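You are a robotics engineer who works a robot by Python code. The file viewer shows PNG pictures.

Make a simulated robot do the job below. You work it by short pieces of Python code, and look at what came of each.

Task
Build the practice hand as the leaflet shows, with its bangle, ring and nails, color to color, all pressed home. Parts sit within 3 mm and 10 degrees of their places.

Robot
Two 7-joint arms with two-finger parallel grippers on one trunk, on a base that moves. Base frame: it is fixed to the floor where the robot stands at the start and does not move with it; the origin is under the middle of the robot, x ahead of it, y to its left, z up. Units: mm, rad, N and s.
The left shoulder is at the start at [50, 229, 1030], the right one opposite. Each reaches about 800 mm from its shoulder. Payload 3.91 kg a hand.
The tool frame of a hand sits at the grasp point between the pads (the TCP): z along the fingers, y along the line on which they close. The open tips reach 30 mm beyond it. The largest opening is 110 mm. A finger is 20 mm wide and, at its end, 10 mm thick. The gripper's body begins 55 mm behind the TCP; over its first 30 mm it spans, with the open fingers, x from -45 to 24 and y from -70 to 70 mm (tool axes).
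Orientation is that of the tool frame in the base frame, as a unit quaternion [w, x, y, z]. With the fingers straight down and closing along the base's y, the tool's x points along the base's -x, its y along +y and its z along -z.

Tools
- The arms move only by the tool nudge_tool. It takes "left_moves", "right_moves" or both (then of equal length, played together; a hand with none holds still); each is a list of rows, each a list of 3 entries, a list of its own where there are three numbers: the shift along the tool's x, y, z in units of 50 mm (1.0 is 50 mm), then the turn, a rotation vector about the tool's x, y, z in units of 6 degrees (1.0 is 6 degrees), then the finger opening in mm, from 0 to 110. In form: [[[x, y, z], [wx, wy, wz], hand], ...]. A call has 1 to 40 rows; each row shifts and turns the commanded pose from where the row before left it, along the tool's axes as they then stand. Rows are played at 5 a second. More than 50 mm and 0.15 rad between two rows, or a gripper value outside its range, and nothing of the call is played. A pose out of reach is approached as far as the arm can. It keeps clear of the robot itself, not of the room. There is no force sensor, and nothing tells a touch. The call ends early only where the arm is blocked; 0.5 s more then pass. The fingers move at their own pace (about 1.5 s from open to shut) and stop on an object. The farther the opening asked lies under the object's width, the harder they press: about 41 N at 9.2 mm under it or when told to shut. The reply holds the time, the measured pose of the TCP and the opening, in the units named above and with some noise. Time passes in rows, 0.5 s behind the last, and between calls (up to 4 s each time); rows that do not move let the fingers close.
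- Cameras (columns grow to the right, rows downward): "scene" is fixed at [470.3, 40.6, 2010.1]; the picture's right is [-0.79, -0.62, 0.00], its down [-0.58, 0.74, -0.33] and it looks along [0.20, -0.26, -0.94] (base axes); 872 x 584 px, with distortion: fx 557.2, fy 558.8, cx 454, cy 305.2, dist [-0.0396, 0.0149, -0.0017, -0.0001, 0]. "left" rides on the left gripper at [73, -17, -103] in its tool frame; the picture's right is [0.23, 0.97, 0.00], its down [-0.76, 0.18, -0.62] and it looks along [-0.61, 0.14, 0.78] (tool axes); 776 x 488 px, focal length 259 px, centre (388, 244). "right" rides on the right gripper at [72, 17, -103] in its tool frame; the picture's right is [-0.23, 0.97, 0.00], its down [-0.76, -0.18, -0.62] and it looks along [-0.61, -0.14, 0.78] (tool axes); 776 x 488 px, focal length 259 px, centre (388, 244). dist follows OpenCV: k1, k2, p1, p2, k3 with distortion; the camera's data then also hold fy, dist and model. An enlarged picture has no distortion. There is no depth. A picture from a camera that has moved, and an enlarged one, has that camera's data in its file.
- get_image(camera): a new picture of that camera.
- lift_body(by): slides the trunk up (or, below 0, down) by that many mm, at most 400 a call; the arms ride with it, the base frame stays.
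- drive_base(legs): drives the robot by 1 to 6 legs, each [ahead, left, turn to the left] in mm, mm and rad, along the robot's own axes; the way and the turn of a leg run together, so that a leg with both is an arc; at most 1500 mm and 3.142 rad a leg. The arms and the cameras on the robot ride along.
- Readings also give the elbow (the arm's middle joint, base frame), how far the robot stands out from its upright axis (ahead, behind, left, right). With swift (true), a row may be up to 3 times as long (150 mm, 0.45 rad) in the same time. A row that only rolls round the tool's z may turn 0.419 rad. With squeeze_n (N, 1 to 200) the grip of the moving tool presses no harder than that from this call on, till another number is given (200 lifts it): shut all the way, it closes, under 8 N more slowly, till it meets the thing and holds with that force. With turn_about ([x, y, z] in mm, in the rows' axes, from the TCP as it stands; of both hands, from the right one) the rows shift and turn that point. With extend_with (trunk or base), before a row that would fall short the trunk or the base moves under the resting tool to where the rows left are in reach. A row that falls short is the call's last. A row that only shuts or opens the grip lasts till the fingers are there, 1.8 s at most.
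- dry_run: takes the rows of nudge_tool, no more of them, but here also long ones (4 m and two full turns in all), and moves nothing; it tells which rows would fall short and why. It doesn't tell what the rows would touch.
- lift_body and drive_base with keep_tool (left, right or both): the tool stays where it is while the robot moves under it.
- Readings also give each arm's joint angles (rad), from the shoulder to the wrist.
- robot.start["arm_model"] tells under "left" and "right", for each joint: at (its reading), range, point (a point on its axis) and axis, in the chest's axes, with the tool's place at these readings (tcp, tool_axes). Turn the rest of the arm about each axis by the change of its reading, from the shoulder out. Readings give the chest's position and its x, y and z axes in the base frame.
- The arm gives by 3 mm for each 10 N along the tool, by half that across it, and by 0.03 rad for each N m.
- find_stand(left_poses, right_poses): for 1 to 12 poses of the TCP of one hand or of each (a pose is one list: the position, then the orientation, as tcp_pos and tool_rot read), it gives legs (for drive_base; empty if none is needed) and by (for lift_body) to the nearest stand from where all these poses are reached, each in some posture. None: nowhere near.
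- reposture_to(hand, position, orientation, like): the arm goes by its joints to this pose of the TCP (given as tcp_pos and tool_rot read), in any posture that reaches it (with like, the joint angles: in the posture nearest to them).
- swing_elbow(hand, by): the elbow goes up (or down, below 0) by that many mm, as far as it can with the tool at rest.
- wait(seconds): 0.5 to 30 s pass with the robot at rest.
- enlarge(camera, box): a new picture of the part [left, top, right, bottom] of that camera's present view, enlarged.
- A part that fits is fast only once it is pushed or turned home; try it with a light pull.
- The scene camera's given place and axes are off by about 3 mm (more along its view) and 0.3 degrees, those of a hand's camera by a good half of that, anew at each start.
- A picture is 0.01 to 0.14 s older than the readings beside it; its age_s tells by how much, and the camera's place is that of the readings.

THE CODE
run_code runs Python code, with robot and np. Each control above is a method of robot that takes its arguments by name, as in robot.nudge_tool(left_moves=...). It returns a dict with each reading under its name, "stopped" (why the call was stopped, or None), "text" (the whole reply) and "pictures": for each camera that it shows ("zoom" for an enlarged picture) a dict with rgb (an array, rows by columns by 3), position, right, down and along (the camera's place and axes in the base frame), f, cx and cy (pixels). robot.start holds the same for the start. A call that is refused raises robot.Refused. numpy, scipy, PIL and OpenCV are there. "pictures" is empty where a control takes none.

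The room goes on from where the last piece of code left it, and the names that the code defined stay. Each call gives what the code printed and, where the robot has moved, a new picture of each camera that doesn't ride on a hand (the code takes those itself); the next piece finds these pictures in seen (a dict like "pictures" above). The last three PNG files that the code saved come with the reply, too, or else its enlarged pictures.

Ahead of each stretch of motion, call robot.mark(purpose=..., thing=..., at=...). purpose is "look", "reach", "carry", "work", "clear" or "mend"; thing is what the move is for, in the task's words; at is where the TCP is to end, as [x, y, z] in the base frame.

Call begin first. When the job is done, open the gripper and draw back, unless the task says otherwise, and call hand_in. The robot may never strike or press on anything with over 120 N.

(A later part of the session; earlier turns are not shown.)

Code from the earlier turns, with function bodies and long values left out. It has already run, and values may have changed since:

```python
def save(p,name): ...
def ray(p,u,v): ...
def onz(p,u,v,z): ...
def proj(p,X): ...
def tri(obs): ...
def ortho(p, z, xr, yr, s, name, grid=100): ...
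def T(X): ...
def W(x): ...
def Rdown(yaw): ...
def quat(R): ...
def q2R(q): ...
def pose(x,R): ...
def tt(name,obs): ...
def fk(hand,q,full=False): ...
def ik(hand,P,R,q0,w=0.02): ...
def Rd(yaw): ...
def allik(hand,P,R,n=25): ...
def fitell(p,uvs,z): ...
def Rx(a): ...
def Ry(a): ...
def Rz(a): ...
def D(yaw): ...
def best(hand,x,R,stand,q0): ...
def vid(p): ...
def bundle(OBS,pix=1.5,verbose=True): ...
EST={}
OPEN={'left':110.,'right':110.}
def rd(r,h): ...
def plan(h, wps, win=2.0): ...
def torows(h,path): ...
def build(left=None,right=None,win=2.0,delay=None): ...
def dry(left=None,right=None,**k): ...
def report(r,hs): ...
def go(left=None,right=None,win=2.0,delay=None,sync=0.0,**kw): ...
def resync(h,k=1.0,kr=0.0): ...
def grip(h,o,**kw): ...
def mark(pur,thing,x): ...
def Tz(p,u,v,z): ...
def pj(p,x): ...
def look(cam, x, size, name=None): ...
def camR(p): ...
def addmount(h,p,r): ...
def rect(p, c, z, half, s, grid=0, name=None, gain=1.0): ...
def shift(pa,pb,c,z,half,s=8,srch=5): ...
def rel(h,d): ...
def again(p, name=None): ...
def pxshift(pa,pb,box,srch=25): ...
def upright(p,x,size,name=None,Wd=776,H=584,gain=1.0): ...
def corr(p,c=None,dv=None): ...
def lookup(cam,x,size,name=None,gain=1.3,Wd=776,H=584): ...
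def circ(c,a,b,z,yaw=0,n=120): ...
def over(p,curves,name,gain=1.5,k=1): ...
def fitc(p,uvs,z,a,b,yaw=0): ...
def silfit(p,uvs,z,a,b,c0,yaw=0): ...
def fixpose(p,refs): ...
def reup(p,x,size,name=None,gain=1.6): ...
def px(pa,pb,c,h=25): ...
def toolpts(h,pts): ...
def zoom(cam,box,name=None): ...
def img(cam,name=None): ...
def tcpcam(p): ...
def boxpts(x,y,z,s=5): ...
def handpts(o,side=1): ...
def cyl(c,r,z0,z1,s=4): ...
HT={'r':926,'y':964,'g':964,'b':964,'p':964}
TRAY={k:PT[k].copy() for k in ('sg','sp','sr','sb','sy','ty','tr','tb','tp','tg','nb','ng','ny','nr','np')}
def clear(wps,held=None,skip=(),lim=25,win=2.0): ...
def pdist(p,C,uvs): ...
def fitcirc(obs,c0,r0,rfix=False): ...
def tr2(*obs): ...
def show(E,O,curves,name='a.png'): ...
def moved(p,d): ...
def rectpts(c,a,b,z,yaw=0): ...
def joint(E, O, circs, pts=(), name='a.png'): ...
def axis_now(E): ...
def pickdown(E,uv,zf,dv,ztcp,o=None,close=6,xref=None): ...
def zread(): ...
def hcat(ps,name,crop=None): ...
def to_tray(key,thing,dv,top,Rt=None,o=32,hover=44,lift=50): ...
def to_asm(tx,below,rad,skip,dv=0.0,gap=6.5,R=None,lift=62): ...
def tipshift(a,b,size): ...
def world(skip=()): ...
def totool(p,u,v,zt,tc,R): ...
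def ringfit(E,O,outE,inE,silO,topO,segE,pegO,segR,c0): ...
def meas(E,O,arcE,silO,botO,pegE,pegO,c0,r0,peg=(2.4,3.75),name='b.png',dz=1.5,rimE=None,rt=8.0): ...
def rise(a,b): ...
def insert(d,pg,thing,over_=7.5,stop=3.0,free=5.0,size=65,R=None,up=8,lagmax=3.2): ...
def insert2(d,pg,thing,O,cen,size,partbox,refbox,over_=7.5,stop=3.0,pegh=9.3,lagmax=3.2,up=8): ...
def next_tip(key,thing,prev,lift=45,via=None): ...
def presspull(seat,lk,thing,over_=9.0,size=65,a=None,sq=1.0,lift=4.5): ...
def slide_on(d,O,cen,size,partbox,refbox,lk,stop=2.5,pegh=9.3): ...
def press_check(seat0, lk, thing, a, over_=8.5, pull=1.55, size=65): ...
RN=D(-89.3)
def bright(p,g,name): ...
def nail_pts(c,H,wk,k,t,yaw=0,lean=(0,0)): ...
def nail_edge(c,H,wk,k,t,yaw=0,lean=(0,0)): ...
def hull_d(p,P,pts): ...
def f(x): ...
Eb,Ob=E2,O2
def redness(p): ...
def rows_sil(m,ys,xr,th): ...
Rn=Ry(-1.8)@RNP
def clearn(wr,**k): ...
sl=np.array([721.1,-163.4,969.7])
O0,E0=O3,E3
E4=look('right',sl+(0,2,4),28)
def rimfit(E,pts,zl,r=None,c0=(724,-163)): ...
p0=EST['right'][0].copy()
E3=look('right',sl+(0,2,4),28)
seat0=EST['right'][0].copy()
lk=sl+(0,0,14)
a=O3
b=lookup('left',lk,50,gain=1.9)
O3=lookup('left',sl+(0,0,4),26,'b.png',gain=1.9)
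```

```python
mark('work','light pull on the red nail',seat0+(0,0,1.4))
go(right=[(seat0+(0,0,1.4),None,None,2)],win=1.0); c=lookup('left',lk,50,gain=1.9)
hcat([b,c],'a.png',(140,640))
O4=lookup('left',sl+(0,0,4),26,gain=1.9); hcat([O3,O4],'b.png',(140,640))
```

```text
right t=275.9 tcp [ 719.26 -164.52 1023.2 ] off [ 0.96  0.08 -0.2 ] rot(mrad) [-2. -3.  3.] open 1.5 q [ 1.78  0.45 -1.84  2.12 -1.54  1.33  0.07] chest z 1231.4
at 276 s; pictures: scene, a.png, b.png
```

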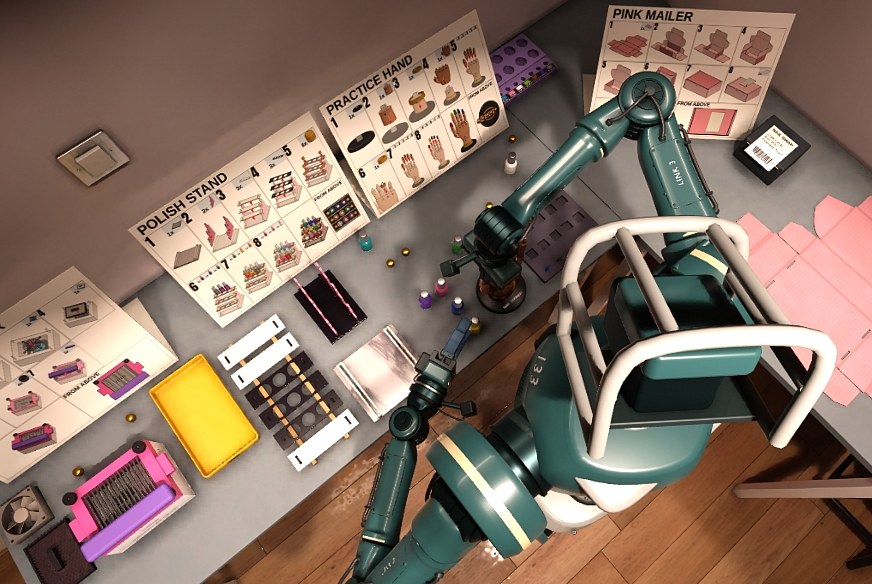

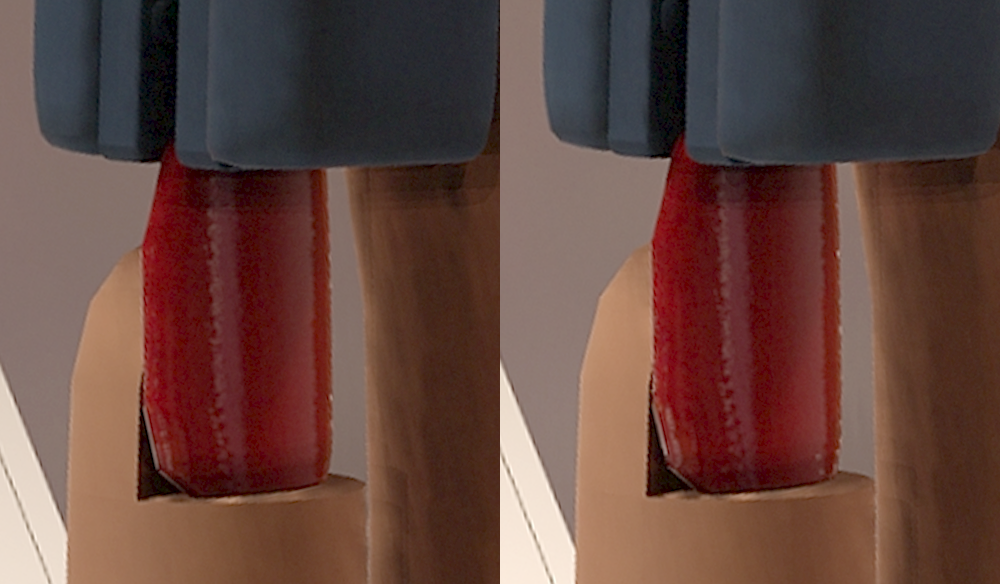

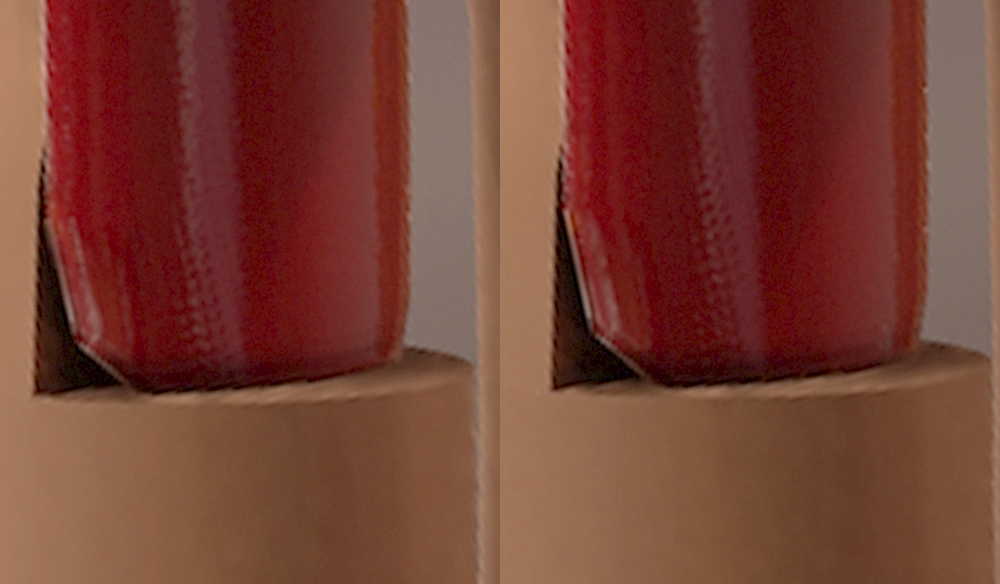

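```python
R=EST['right'][1]
def intool(p,uv,zt): return totool(p,*uv,zt,tcpcam(p),R)
print(E0['f'],E4['f'],E3['f'])
print(intool(E0,(310,210),51.5),intool(E0,(343,402),30))
print(intool(E4,(349,144),51.5),intool(E4,(372,335),30))
print(intool(E3,(330,90),51.5),intool(E3,(345,283),30))
E5=look('right',sl+(0,2,4),28); bright(E5,1.8,'b.png')
print(tcpcam(E0),tcpcam(E4),tcpcam(E3),tcpcam(E5))
```

```text
4138.7 4138.7 4138.7
[ 7.85 -0.92 51.5 ] [ 9.77  0.95 30.  ]
[ 8.4  -0.11 51.5 ] [10.38  1.31 30.  ]
[ 7.72  1.32 51.5 ] [ 9.77  2.26 30.  ]
[ 718.28 -165.15 1034.29] [ 719.18 -164.13 1027.79] [ 717.27 -162.91 1023.49] [ 718.68 -162.81 1022.99]
at 276 s; pictures: b.png
```

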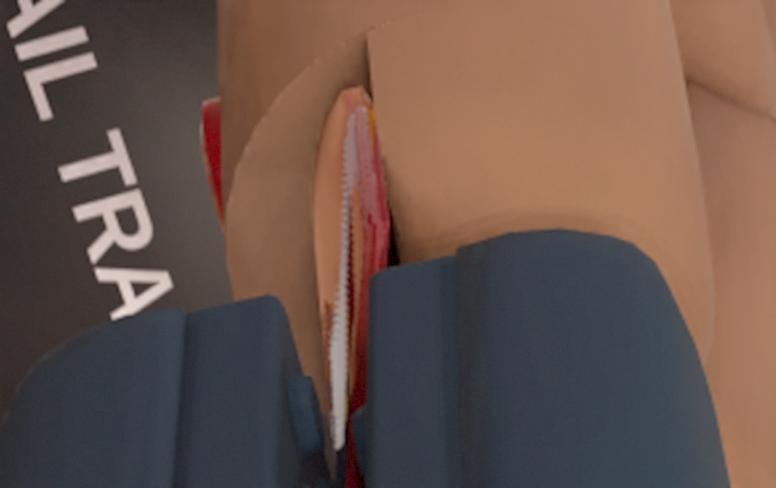

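```python
HT['r']=1001
REFRED=dict(Eb=Eb,Ob=Ob)
def next_nail(key,thing,prev,lift,Rp=None,via=None,doit=True,hz=878.5,end=None):
    Rp=RN if Rp is None else Rp
    x=TRAY[key]; p=EST['right'][0].copy(); tipt=np.array([x[0]-1.6,x[1]+2.6,hz-30]); t=tipt-Rp@np.array([0,0,30.])
    via=[(np.array([712,-290,1112]),RN,14,44),(np.array([699,min(t[1]+40,-400),1010]),Rp,14,44)] if via is None else via
    wr=[(p+(0,0,lift),None,None,30)]+via+[(t+(0,0,45),Rp,14,42),(t,None,14,20)]
    ob=OPEN['right']; OPEN['right']=14
    clear(wr+[(t-(0,0,17),None,12,20)],None,skip=(key,),lim=25); OPEN['right']=ob
    if not doit: return
    mark('clear',prev,p+(0,0,lift))
    grip('right',14,squeeze_n=200)
    mark('reach',thing,t-(0,0,16))
    go(right=wr); return np.array([x[0],x[1]+3.8,826])
next_nail('np','purple nail','red nail',92,doit=False)
```

```text
18 rows; near: {('fingers', 'finger r'): (0.7, 0), ('fingers', 'finger y'): (3.8, 1)}
at 276 s; pictures: none, as the robot has not moved
```

```python
xn=next_nail('np','purple nail','red nail',80,via=[(np.array([712,-290,1105]),RN,14,44),(np.array([699,-450,1000]),RN,14,44)])
E2=look('right',xn,44); bright(E2,1.9,'a.png')
O2=lookup('left',xn+(0,0,6),60,'b.png',gain=1.8)
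c=lookup('left',np.array([723,-170,985]),70,'c.png',gain=1.5)
```

```text
18 rows; near: {('fingers', 'finger r'): (0.5, 0), ('fingers', 'finger y'): (3.8, 1), ('fingers', 'finger g'): (22.2, 4)}
right t=276.5 tcp [ 720.33 -163.36 1024.4 ] off [2.03 1.24 1.  ] rot(mrad) [-2. -6.  3.] open 13.3 q [ 1.78  0.45 -1.84  2.11 -1.54  1.33  0.07] chest z 1231.6
right t=280.4 tcp [ 697.38 -492.74  879.7 ] off [0.52 1.49 1.2 ] rot(mrad) [-1. -2.  1.] open 13.3 q [ 1.48  1.44 -2.04  2.04 -1.86  1.07 -0.91] chest z 1230.5
at 280 s; pictures: scene, a.png, b.png, c.png
```

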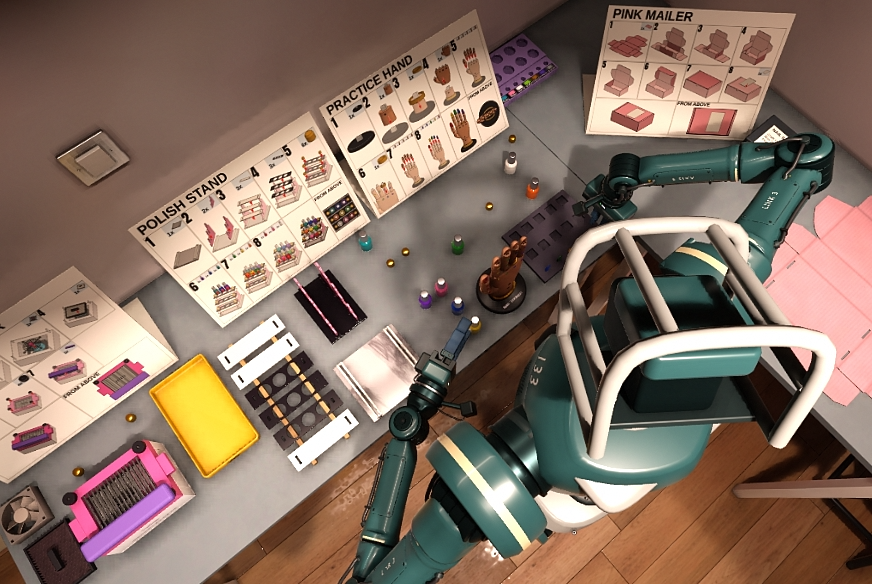

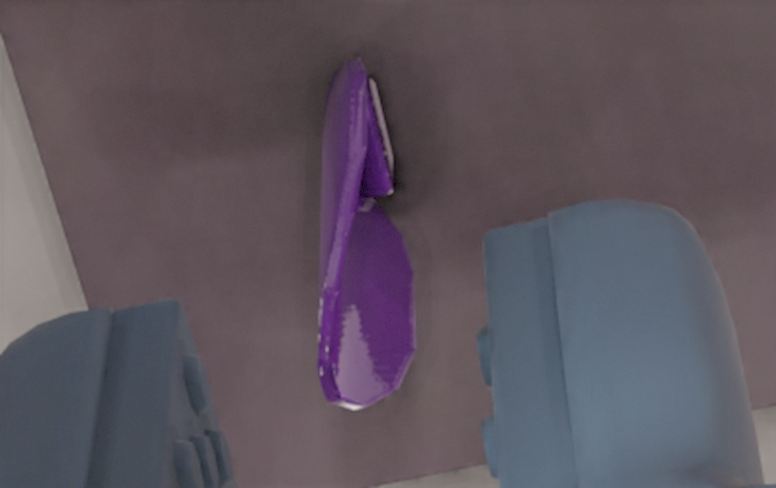

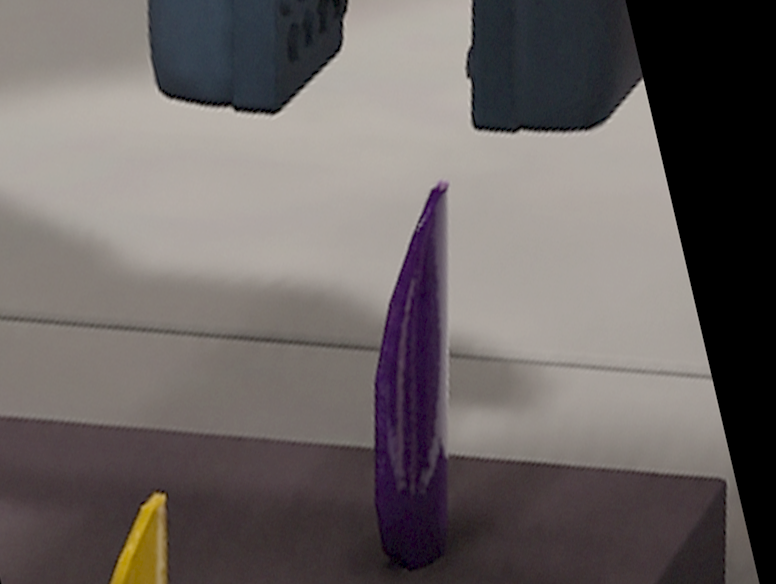

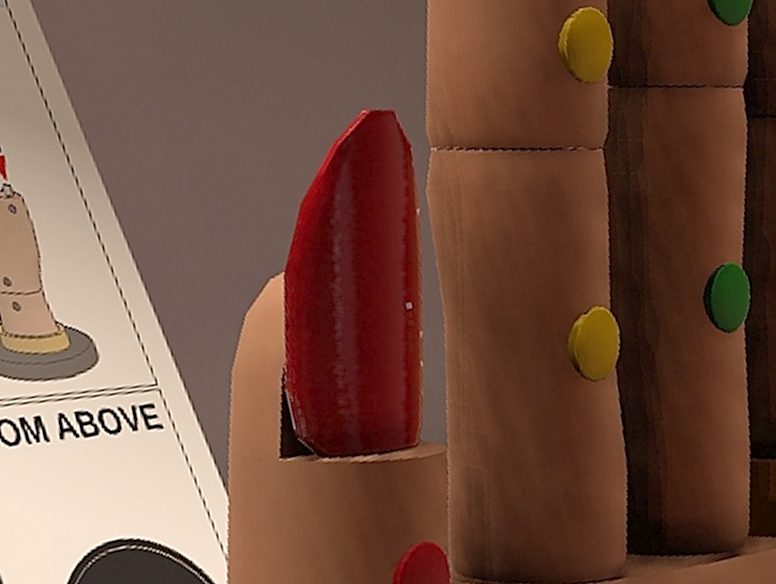

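```python
def nail_vs_pads(E2,O2,blk,padE,padO,tipO,footO=None):
    R=EST['right'][1]
    b=[tr2((E2,*e),(O2,*o)) for e,o in zip(padE,padO)]; mid=(b[0][0]+b[1][0])/2; print('pad edge mid',mid,'err',b[0][1],b[1][1])
    # everything in the hand camera's frame of this picture
    midE=(Tz(E2,*padE[0],mid[2])+Tz(E2,*padE[1],mid[2]))/2; cE=midE-10*R[:,0]
    k=(Tz(E2,*blk[0],810.3)+Tz(E2,*blk[1],810.3))/2; print('block back mid - pad centre',k-cE)
    # tip by the side camera, at the block's v
    midO=(Tz(O2,*padO[0],mid[2])+Tz(O2,*padO[1],mid[2]))/2
    o,dd=ray(corr(O2),*tipO); o=T(o); dd=T(dd); vv=midO[1]+(k[1]-midE[1]); tip=o+dd*(vv-o[1])/dd[1]
    cO=midO-10*R[:,0]; print('tip - pad centre',tip-cO,'tip',tip)
    return k-cE,tip-cO
k,tp=nail_vs_pads(E2,O2,[(372,78),(393,193)],[(485,233),(178,300)],[(277,112),(474,128)],(442,183))
print('red before grip:'); _=nail_vs_pads(Eb,Ob,[(386,64),(409,177)],[(463,117),(214,172)],[(263,241),(451,262)],(402,93))
```

```text
pad edge mid [ 697.13 -483.1   848.61] err 0.47 0.39
block back mid - pad centre [  0.51  -0.47 -38.31]
tip - pad centre [-2.53 -0.47 -7.79] tip [ 694.44 -494.08  840.82]
red before grip:
pad edge mid [ 697.84 -446.83  832.31] err 0.01 0.07
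block back mid - pad centre [  1.25   0.27 -22.01]
tip - pad centre [-0.51  0.27  8.59] tip [ 697.48 -456.52  840.9 ]
at 280 s; pictures: none, as the robot has not moved
```

```python
def take_nail(xn,shift,thing,dest,lift=16):
    p=EST['right'][0].copy(); t=p+shift
    go(right=[(t+(0,0,-shift[2]*0.6),None,12,8),(t,None,12,8)],win=1.2)
    Eb=look('right',xn,44); Ob=lookup('left',xn,55,gain=1.8)
    return Eb,Ob
Eb,Ob=take_nail(xn,np.array([-0.7,-0.2,-16.3]),'purple nail',None)
bright(Eb,1.9,'a.png'); save(Ob,'b.png')
```

```text
right t=281.7 tcp [ 698.07 -493.1   859.9 ] off [ 1.91  1.33 -2.3 ] rot(mrad) [-1. -2.  2.] open 11.7 q [ 1.49  1.4  -2.13  2.   -1.89  1.   -0.89] chest z 1231.9
at 282 s; pictures: scene, a.png, b.png
```

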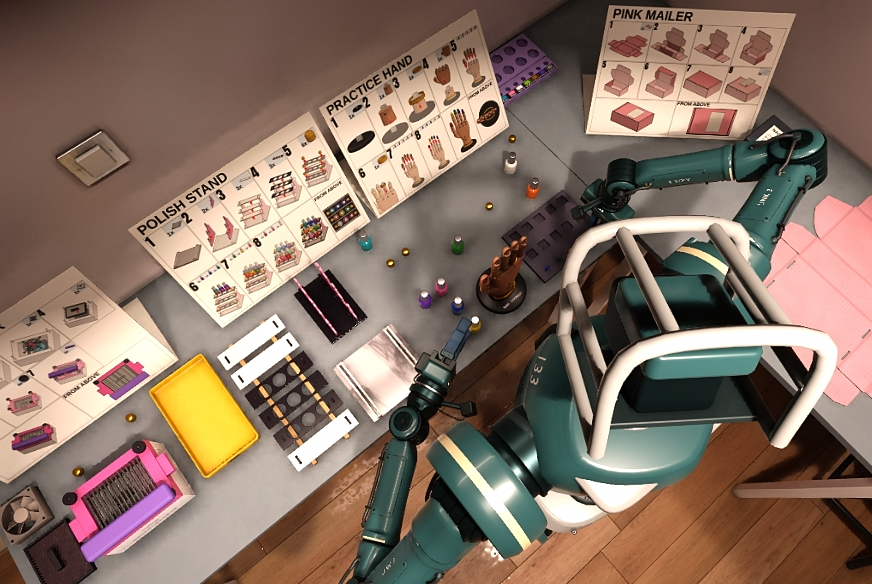

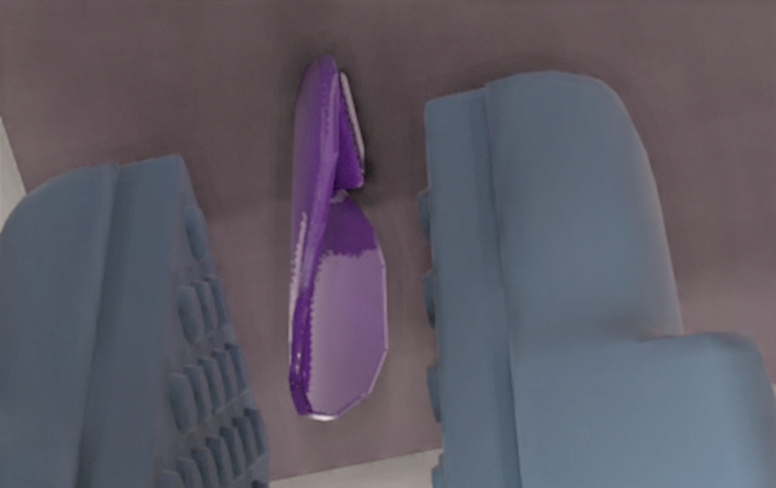

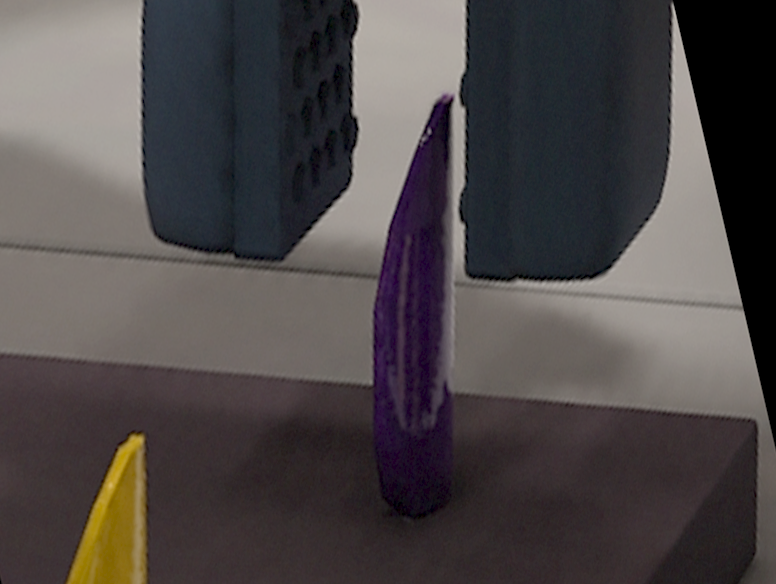

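```python
_=nail_vs_pads(Eb,Ob,[(342,71),(364,186)],[(426,104),(181,155)],[(282,259),(467,277)],(447,94))
```

```text
pad edge mid [ 696.19 -482.35  831.41] err 0.26 0.33
block back mid - pad centre [  0.49  -0.72 -21.11]
tip - pad centre [-2.43 -0.72  9.67] tip [ 694.08 -492.73  841.09]
at 282 s; pictures: none, as the robot has not moved
```

```python
grip('right',0)
Eg=look('right',xn-(0,0,6),44); Og=lookup('left',xn,55,gain=1.8)
mark('carry','purple nail',(723,-262,1062))
go(right=[(rel('right',(0,0,16)),None,None,8)],win=1.2)
E2=look('right',xn,44); bright(E2,1.9,'a.png')
O2=lookup('left',xn+(0,0,9),55,gain=1.8); hcat([Ob,Og,O2],'b.png',(200,620))
```

```text
right t=282.2 tcp [ 698.07 -493.1   859.7 ] off [ 1.91  1.33 -2.5 ] rot(mrad) [ 0. -3.  2.] open 2.0 q [ 1.49  1.4  -2.13  2.   -1.89  1.   -0.89] chest z 1231.9
right t=283.4 tcp [ 699.52 -492.68  878.9 ] off [3.36 1.75 0.7 ] rot(mrad) [ 0. -3.  2.] open 1.7 q [ 1.52  1.43 -2.1   2.04 -1.86  1.06 -0.91] chest z 1231.9
at 283 s; pictures: scene, a.png, b.png
```

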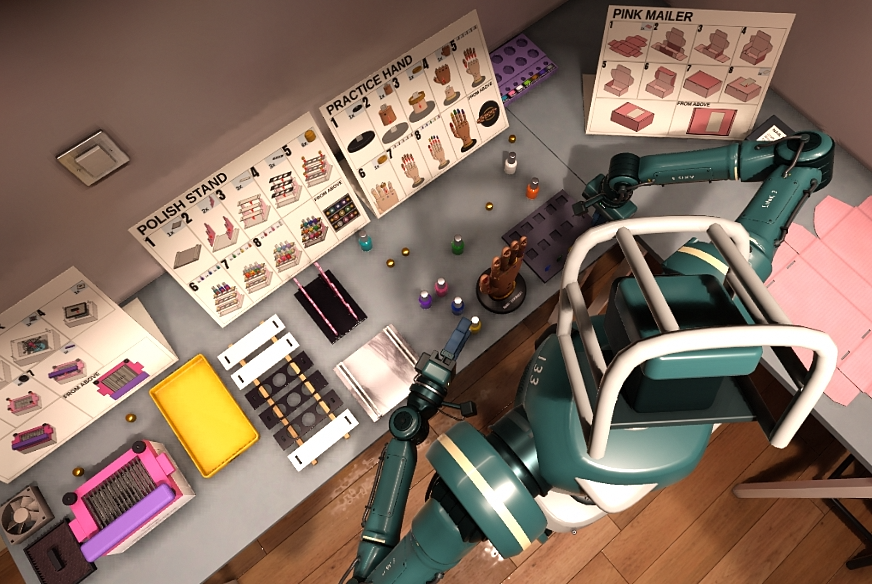

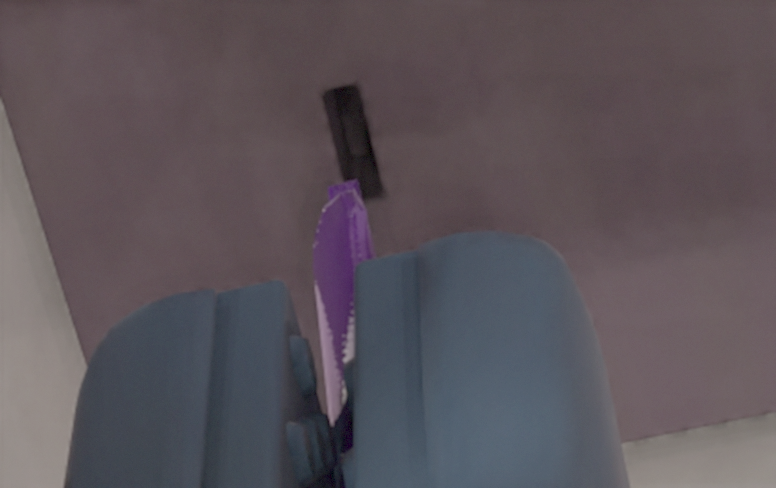

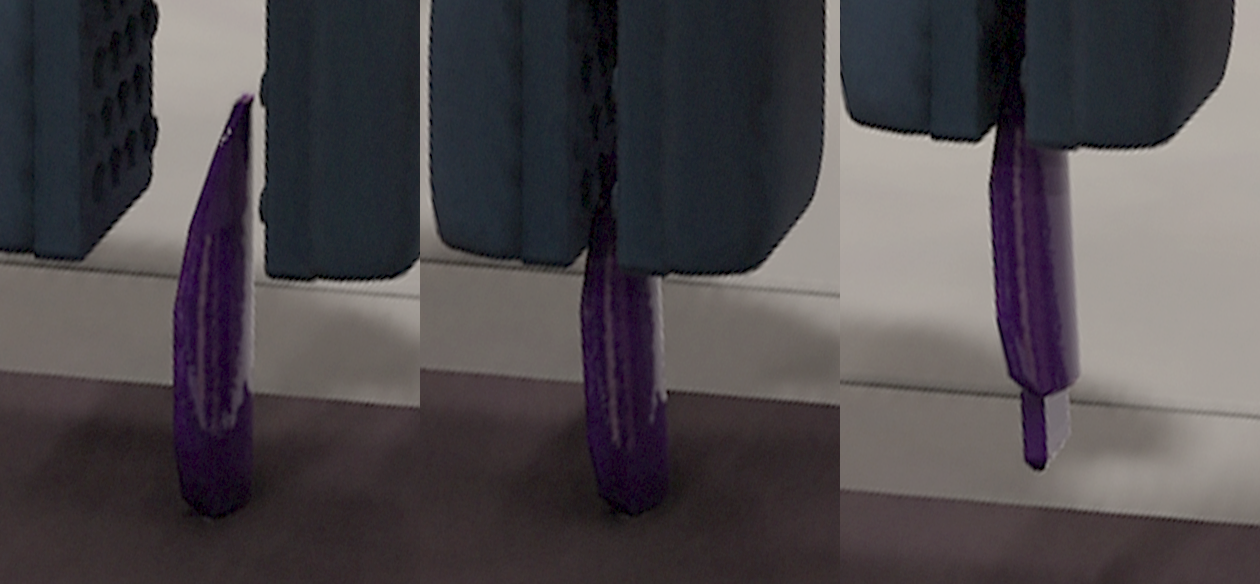

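```python
TRAY.pop('np',None)
tgt=np.array([719.3,-262.6,1074.0]); p=EST['right'][0]
wr=[(p+(0,0,60),None,None,35),(np.array([702,-420,1040]),Rn,None,44),(np.array([714,-290,1112]),Rn,None,44),(tgt+(-1,-1,32),Rn,None,25),(tgt,Rn,None,14)]
clearn(wr,lim=25)
go(right=wr)
sl=np.array([722.3,-262.2,1010.0])
O=lookup('left',sl+(0,0,8),40,'a.png',gain=1.9)
E=look('right',sl+(0,2,4),28); bright(E,1.8,'b.png')
```

```text
14 rows; near: {('fingers', 'finger b'): (4.7, 13)}
nail: {'finger p': (0.2, 13), 'finger b': (6.8, 13)}
right t=286.5 tcp [ 720.71 -261.61 1073.5 ] off [ 1.41  0.99 -0.5 ] rot(mrad) [-1. -1.  3.] open 1.7 q [ 1.9   0.82 -1.79  2.25 -1.42  1.45 -0.17] chest z 1228.5
at 287 s; pictures: scene, a.png, b.png
```

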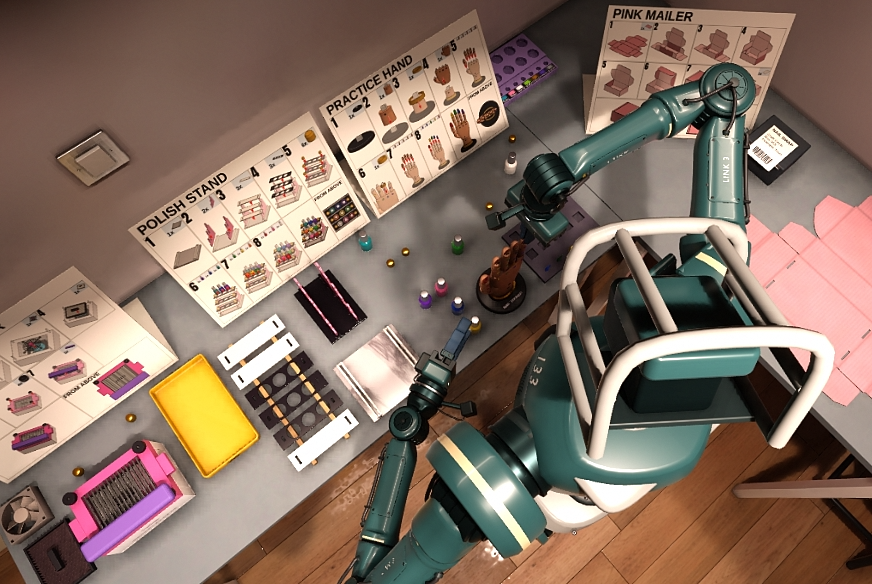

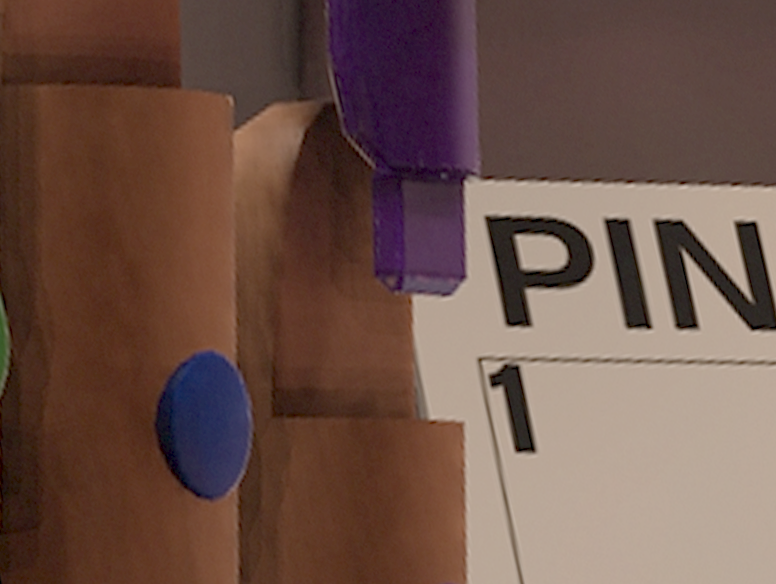

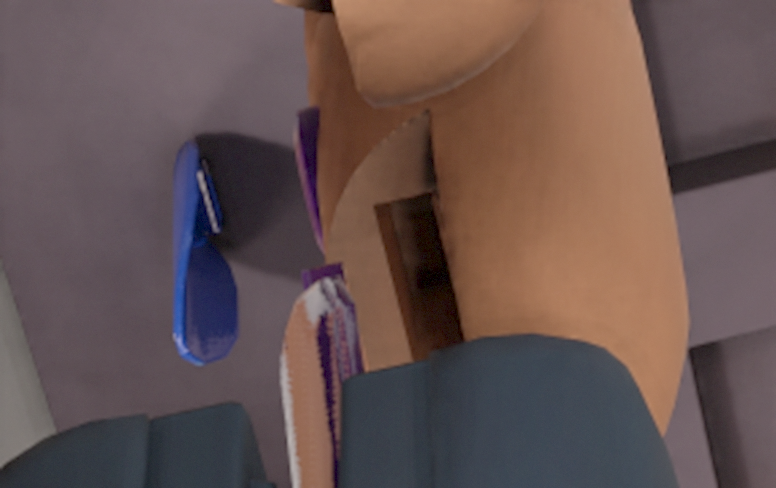

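```python
def tab_vs_slot(E,slotE,tabE,zl,h,O=None,faceO=None,tabO=None,k=19.4):
    s=np.array([Tz(E,*uv,zl) for uv in slotE]); t=np.array([Tz(E,*uv,zl+h+1.1) for uv in tabE]); print(np.round(s,2),np.round(t,2))
    sc=s[0]+(1.15,-3.75,0); tc=t.mean(0)+(0,-3.4,0); d=(sc-tc)[:2]; print('slot',sc,'tab',tc,'move',d)
    if O is not None:
        rt=T(corr(O)['right']); xs=np.mean(faceO)+1.5-1.65*rt[0]*k; m=(xs-np.mean(tabO))/k; print('side view wants',round(m,2),'hand view gives',round(d@rt[:2],2),rt)
    return d
d=tab_vs_slot(E,[(374,206),(432,193),(413,362),(429,110)],[(303,272),(341,263)],1010,6.4,O,(273,414),(374,466))
```

```text
[[ 721.89 -260.12 1010.  ]
 [ 724.41 -260.16 1010.  ]
 [ 721.92 -267.54 1010.  ]
 [ 725.09 -256.55 1010.  ]] [[ 718.85 -258.96 1017.5 ]
 [ 720.45 -258.96 1017.5 ]]
slot [ 723.04 -263.87 1010.  ] tab [ 719.65 -262.36 1017.5 ] move [ 3.39 -1.51]
side view wants -2.44 hand view gives -2.15 [-0.86 -0.51 -0.  ]
at 287 s; pictures: none, as the robot has not moved
```

```python
O0,E0=O,E
p0=EST['right'][0].copy(); ZH=p0[2]
go(right=[(p0+(3.2,-1.4,-3),None,None,4,1.2),(p0+(3.2,-1.4,-5.0),None,None,4,0.6)],win=1.0)
O=lookup('left',sl+(0,0,8),40,'a.png',gain=1.9)
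E=look('right',sl+(0,2,4),28); bright(E,1.8,'b.png')
```

```text
right t=287.6 tcp [ 723.3  -261.75 1067.6 ] off [ 0.8   2.25 -1.4 ] rot(mrad) [-3. -4.  3.] open 1.7 q [ 1.88  0.83 -1.8   2.25 -1.44  1.44 -0.18] chest z 1228.5
at 288 s; pictures: scene, a.png, b.png
```

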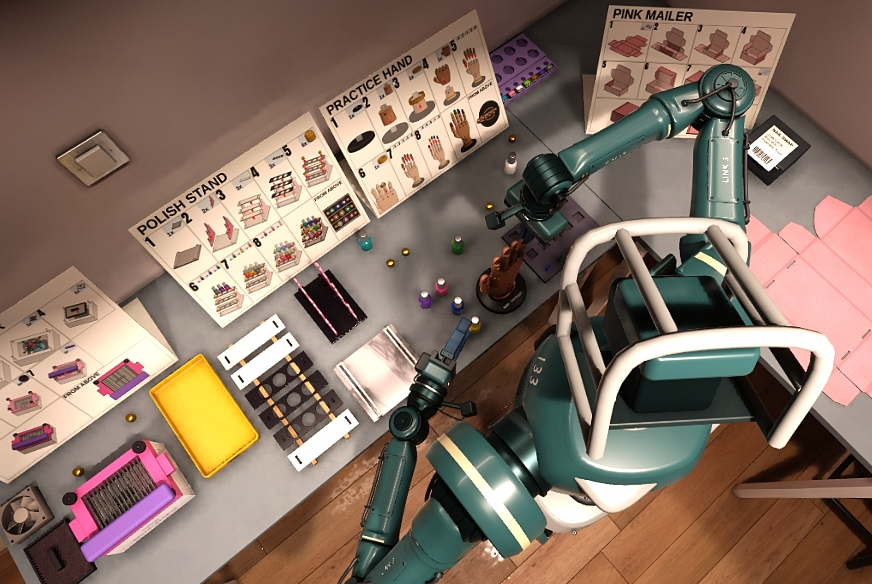

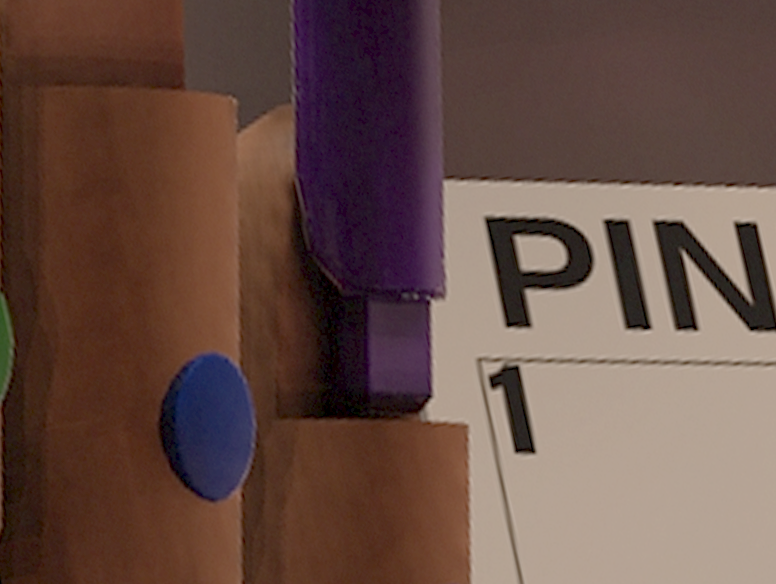

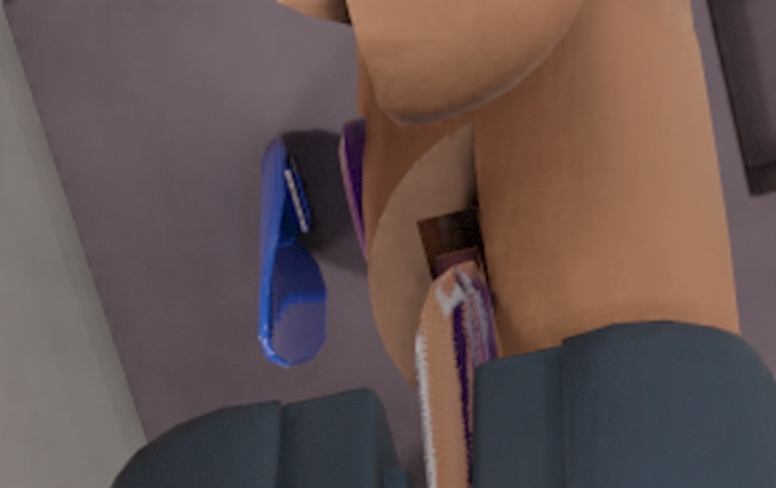

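```python
def tab_vs_slot(E,slotE,tabE,zl,h,O=None,faceO=None,tabO=None,k=19.4):
    s=np.array([Tz(E,*uv,zl) for uv in slotE]); t=np.array([Tz(E,*uv,zl+h+1.1) for uv in tabE]); print(np.round(s,2),np.round(t,2))
    sc=s[0]+(1.25,-3.85,0); tc=t.mean(0)+(0,-3.4,0); d=(sc-tc)[:2]; print('slot',sc,'tab',tc,'move',d)
    if O is not None:
        rt=T(corr(O)['right']); xs=np.mean(faceO)+1.5-1.85*rt[0]*k; m=(xs-np.mean(tabO))/k; print('side view wants',round(m,2),'hand view gives',round(d@rt[:2],2),rt)
    return d
d=tab_vs_slot(E,[(417,221),(476,208)],[(437,256),(475,247)],1010,0.3,O,(277,418),(340,432))
```

```text
[[ 723.34 -261.27 1010.  ]
 [ 725.84 -261.32 1010.  ]] [[ 723.89 -262.35 1011.4 ]
 [ 725.5  -262.35 1011.4 ]]
slot [ 724.59 -265.12 1010.  ] tab [ 724.7  -265.75 1011.4 ] move [-0.1   0.63]
side view wants -0.31 hand view gives -0.23 [-0.86 -0.51 -0.  ]
at 288 s; pictures: none, as the robot has not moved
```

```python
p0=EST['right'][0].copy(); seat0=p0+(0,0.3,-6.35)
go(right=[(p0+(0,0,-1.2),None,None,2),(p0+(0,0.3,-4.3),None,None,2)],win=1.0)
lk=sl+(0,0,13)
a=lookup('left',lk,45,'a.png',gain=1.9)
E=look('right',sl+(0,2,4),28); bright(E,1.8,'b.png')
```

```text
right t=288.6 tcp [ 724.45 -262.32 1066.5 ] off [1.95 1.38 1.8 ] rot(mrad) [-2. -3.  3.] open 1.7 q [ 1.88  0.82 -1.8   2.24 -1.45  1.44 -0.18] chest z 1228.6
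at 289 s; pictures: scene, a.png, b.png
```

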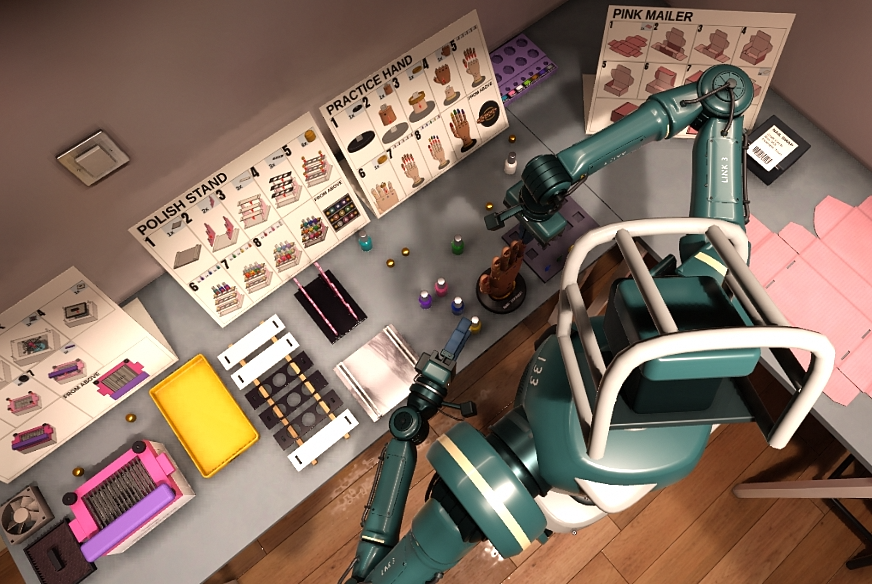

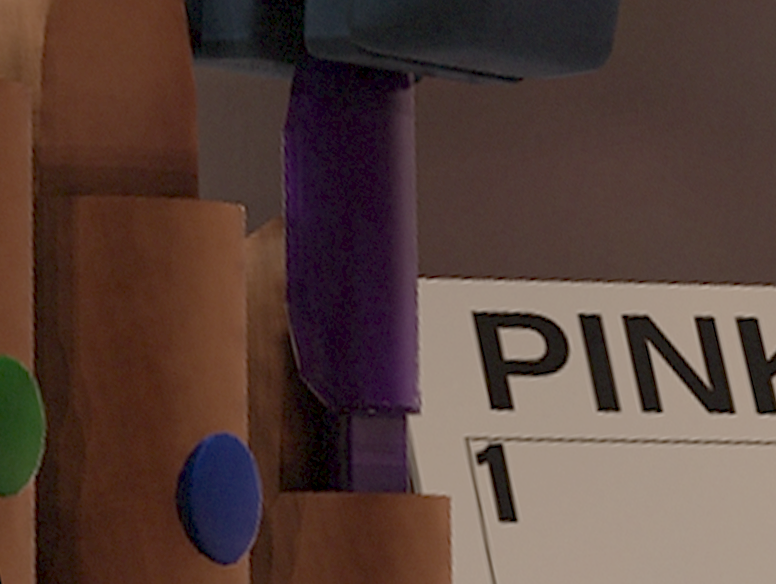

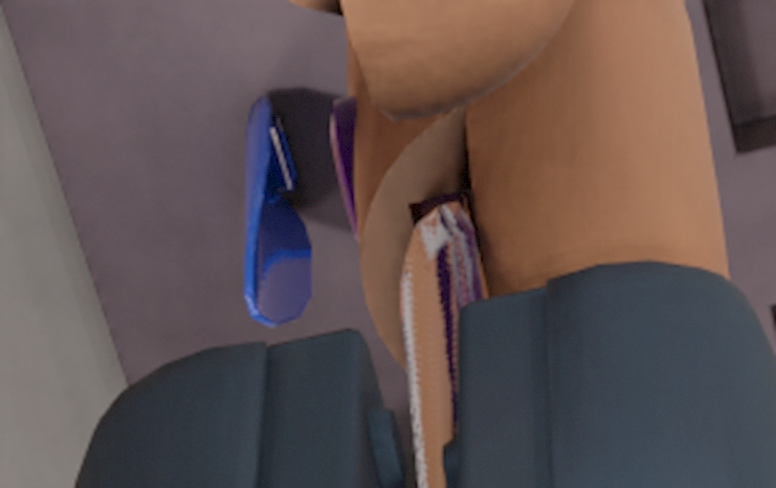

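```python
seat0=seat0+(-0.35,-0.3,0)
mark('work','purple nail pressed home',seat0)
go(right=[(rel('right',(-0.35,-0.3,-0.5)),None,None,2,1.0),(seat0-(0,0,1.5),None,None,2)],win=1.0)
a2=lookup('left',lk,45,'a.png',gain=1.9)
```

```text
right t=289.5 tcp [ 725.22 -262.56 1063.6 ] off [3.07 1.44 2.45] rot(mrad) [-5. -6.  3.] open 1.7 q [ 1.87  0.82 -1.81  2.24 -1.45  1.43 -0.18] chest z 1228.5
at 290 s; pictures: scene, a.png
```

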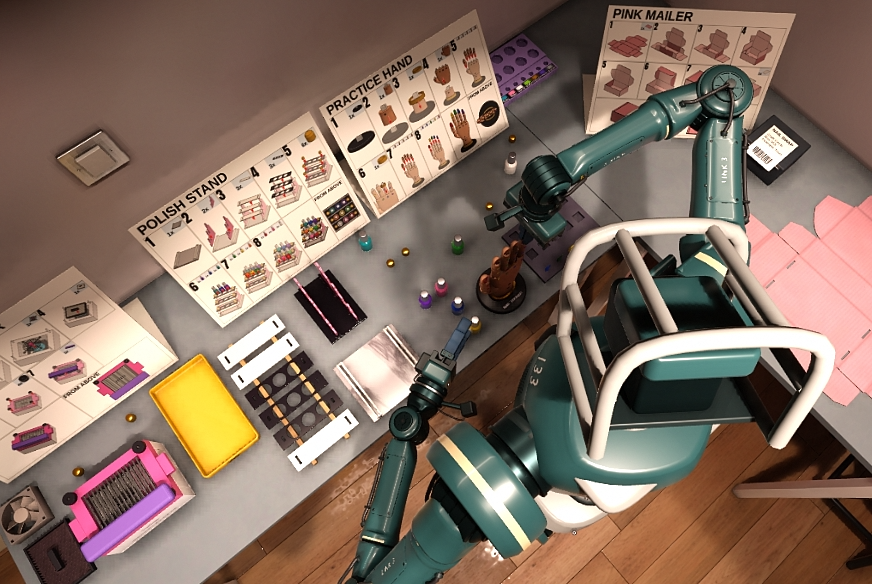

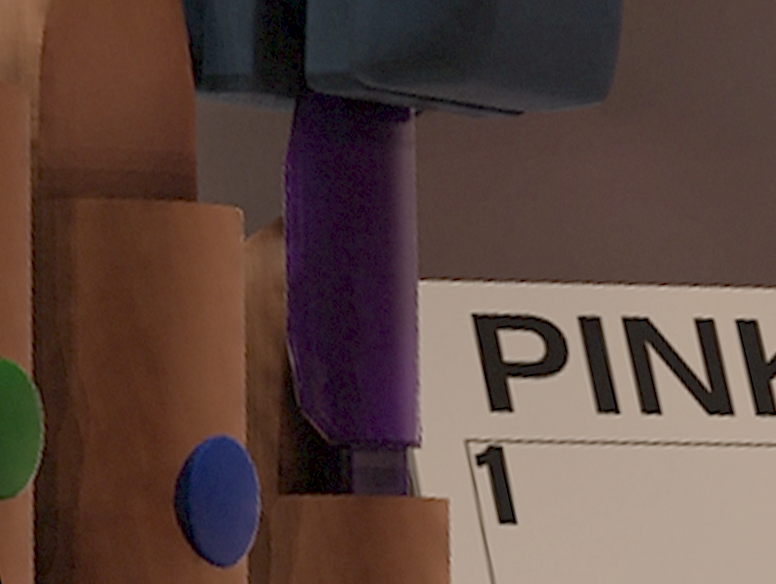

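```python
go(right=[(seat0+(-0.3,0,-7),None,None,2.5),(seat0+(-0.3,0,-7),None,None,4,2.5),(seat0+(-0.3,0,-1.5),None,None,4)],win=1.0); b=lookup('left',lk,45,gain=1.9)
hcat([a,a2,b],'a.png',(160,640))
```

```text
right t=291.5 tcp [ 721.92 -263.39 1062.2 ] off [0.07 0.61 1.05] rot(mrad) [ 4. -5.  3.] open 1.6 q [ 1.86  0.83 -1.81  2.25 -1.46  1.43 -0.18] chest z 1228.3
at 291 s; pictures: scene, a.png
```

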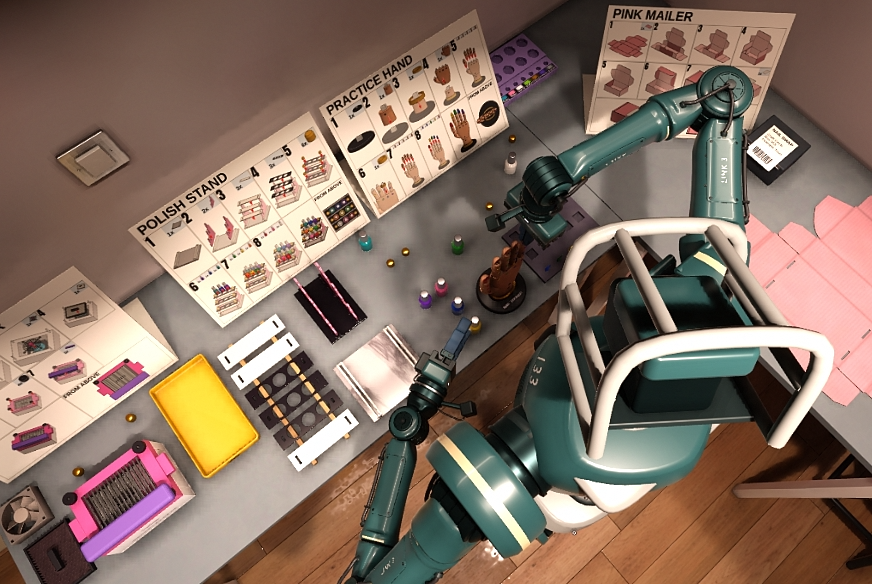

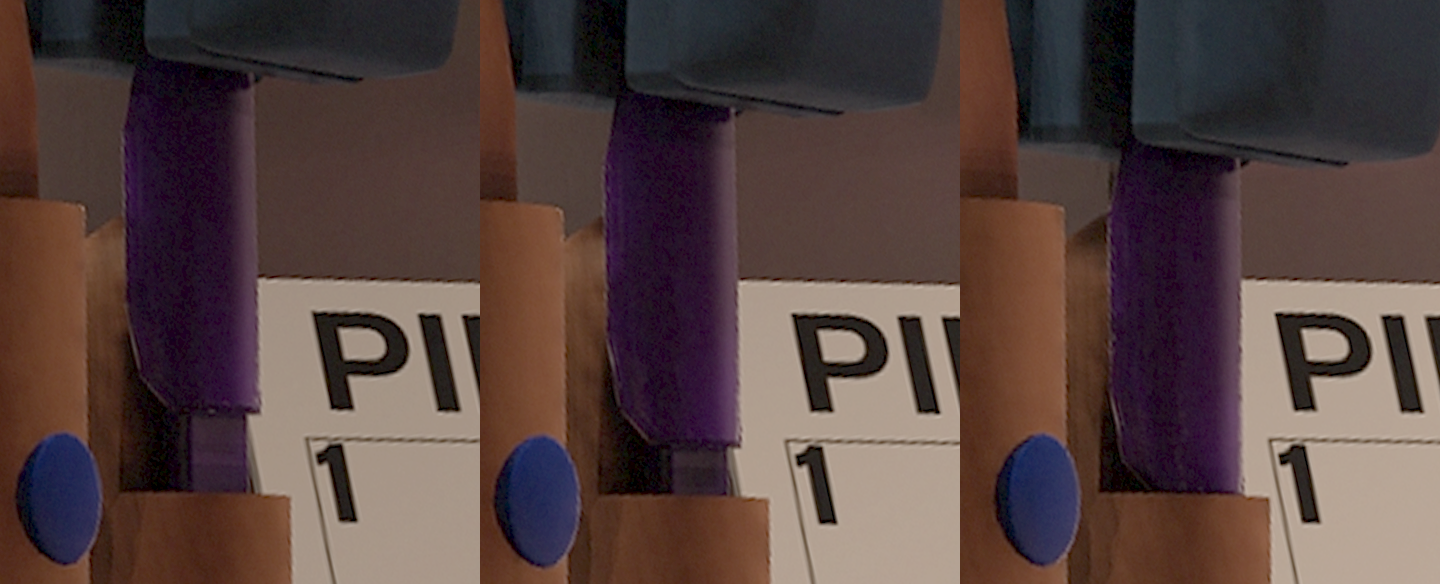

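```python
tp=EST['right'][0].copy(); tp[2]=1063.5
mark('work','light pull on the purple nail',tp)
go(right=[(tp,None,None,2)],win=1.0); c=lookup('left',lk,45,gain=1.9)
hcat([b,c],'a.png',(160,640))
print(pxshift(b,c,(320,60,620,175),30),pxshift(b,c,(170,430,460,570),30))
```

```text
right t=292.2 tcp [ 724.19 -263.91 1061.2 ] off [ 2.34  0.09 -2.3 ] rot(mrad) [ 2. -1.  3.] open 1.6 q [ 1.86  0.83 -1.8   2.25 -1.46  1.43 -0.18] chest z 1228.4
(array([-9.86, -3.3 ]), 0.96) (array([-7.76, -1.83]), 0.98)
at 292 s; pictures: scene, a.png
```

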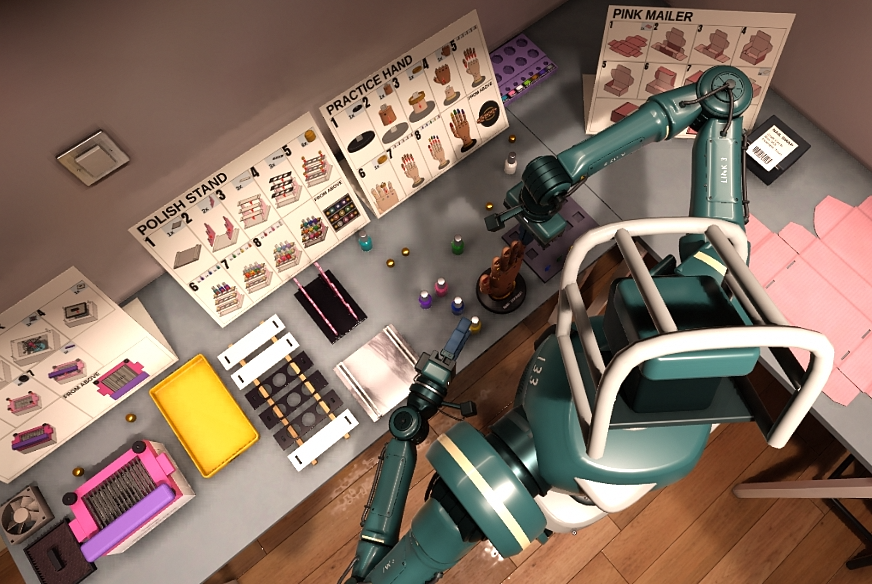

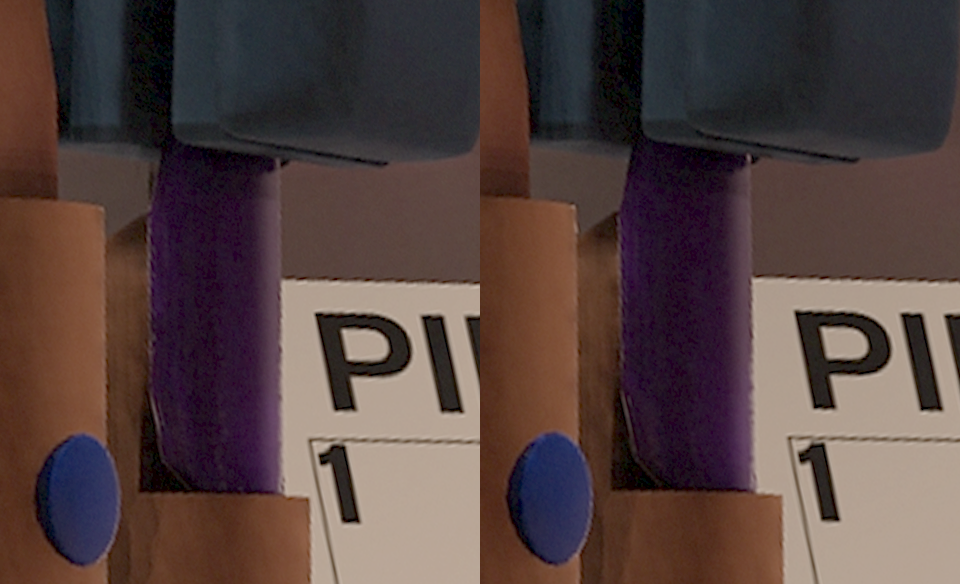

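```python
HT['p']=1041
via=[(np.array([712,-330,1085]),RN,14,44),(np.array([698,-415,1000]),RN,14,44)]
next_nail('ny','yellow nail','purple nail',30,via=via,doit=False)
```

```text
13 rows; near: {('fingers', 'finger p'): (0.5, 0), ('fingers', 'ng'): (22.1, 11)}
at 292 s; pictures: none, as the robot has not moved
```

```python
xn=next_nail('ny','yellow nail','purple nail',30,via=via)
E2=look('right',xn,44); bright(E2,1.9,'a.png')
O2=lookup('left',xn+(0,0,9),62,'b.png',gain=1.8)
c=lookup('left',np.array([725.6,-215,1005]),140,'c.png',gain=1.5)
```

```text
13 rows; near: {('fingers', 'finger p'): (0.5, 0), ('fingers', 'ng'): (22.1, 11)}
right t=293.0 tcp [ 724.67 -262.37 1063.6 ] off [2.82 1.63 0.1 ] rot(mrad) [ 3.  0. -0.] open 14.0 q [ 1.87  0.83 -1.8   2.24 -1.45  1.43 -0.18] chest z 1228.5
right t=295.9 tcp [ 698.15 -417.69  878.  ] off [ 1.95  0.68 -0.5 ] rot(mrad) [ 0. -3.  1.] open 14.0 q [ 1.51  1.26 -2.11  2.15 -1.94  1.09 -0.6 ] chest z 1229.3
at 296 s; pictures: scene, a.png, b.png, c.png
```

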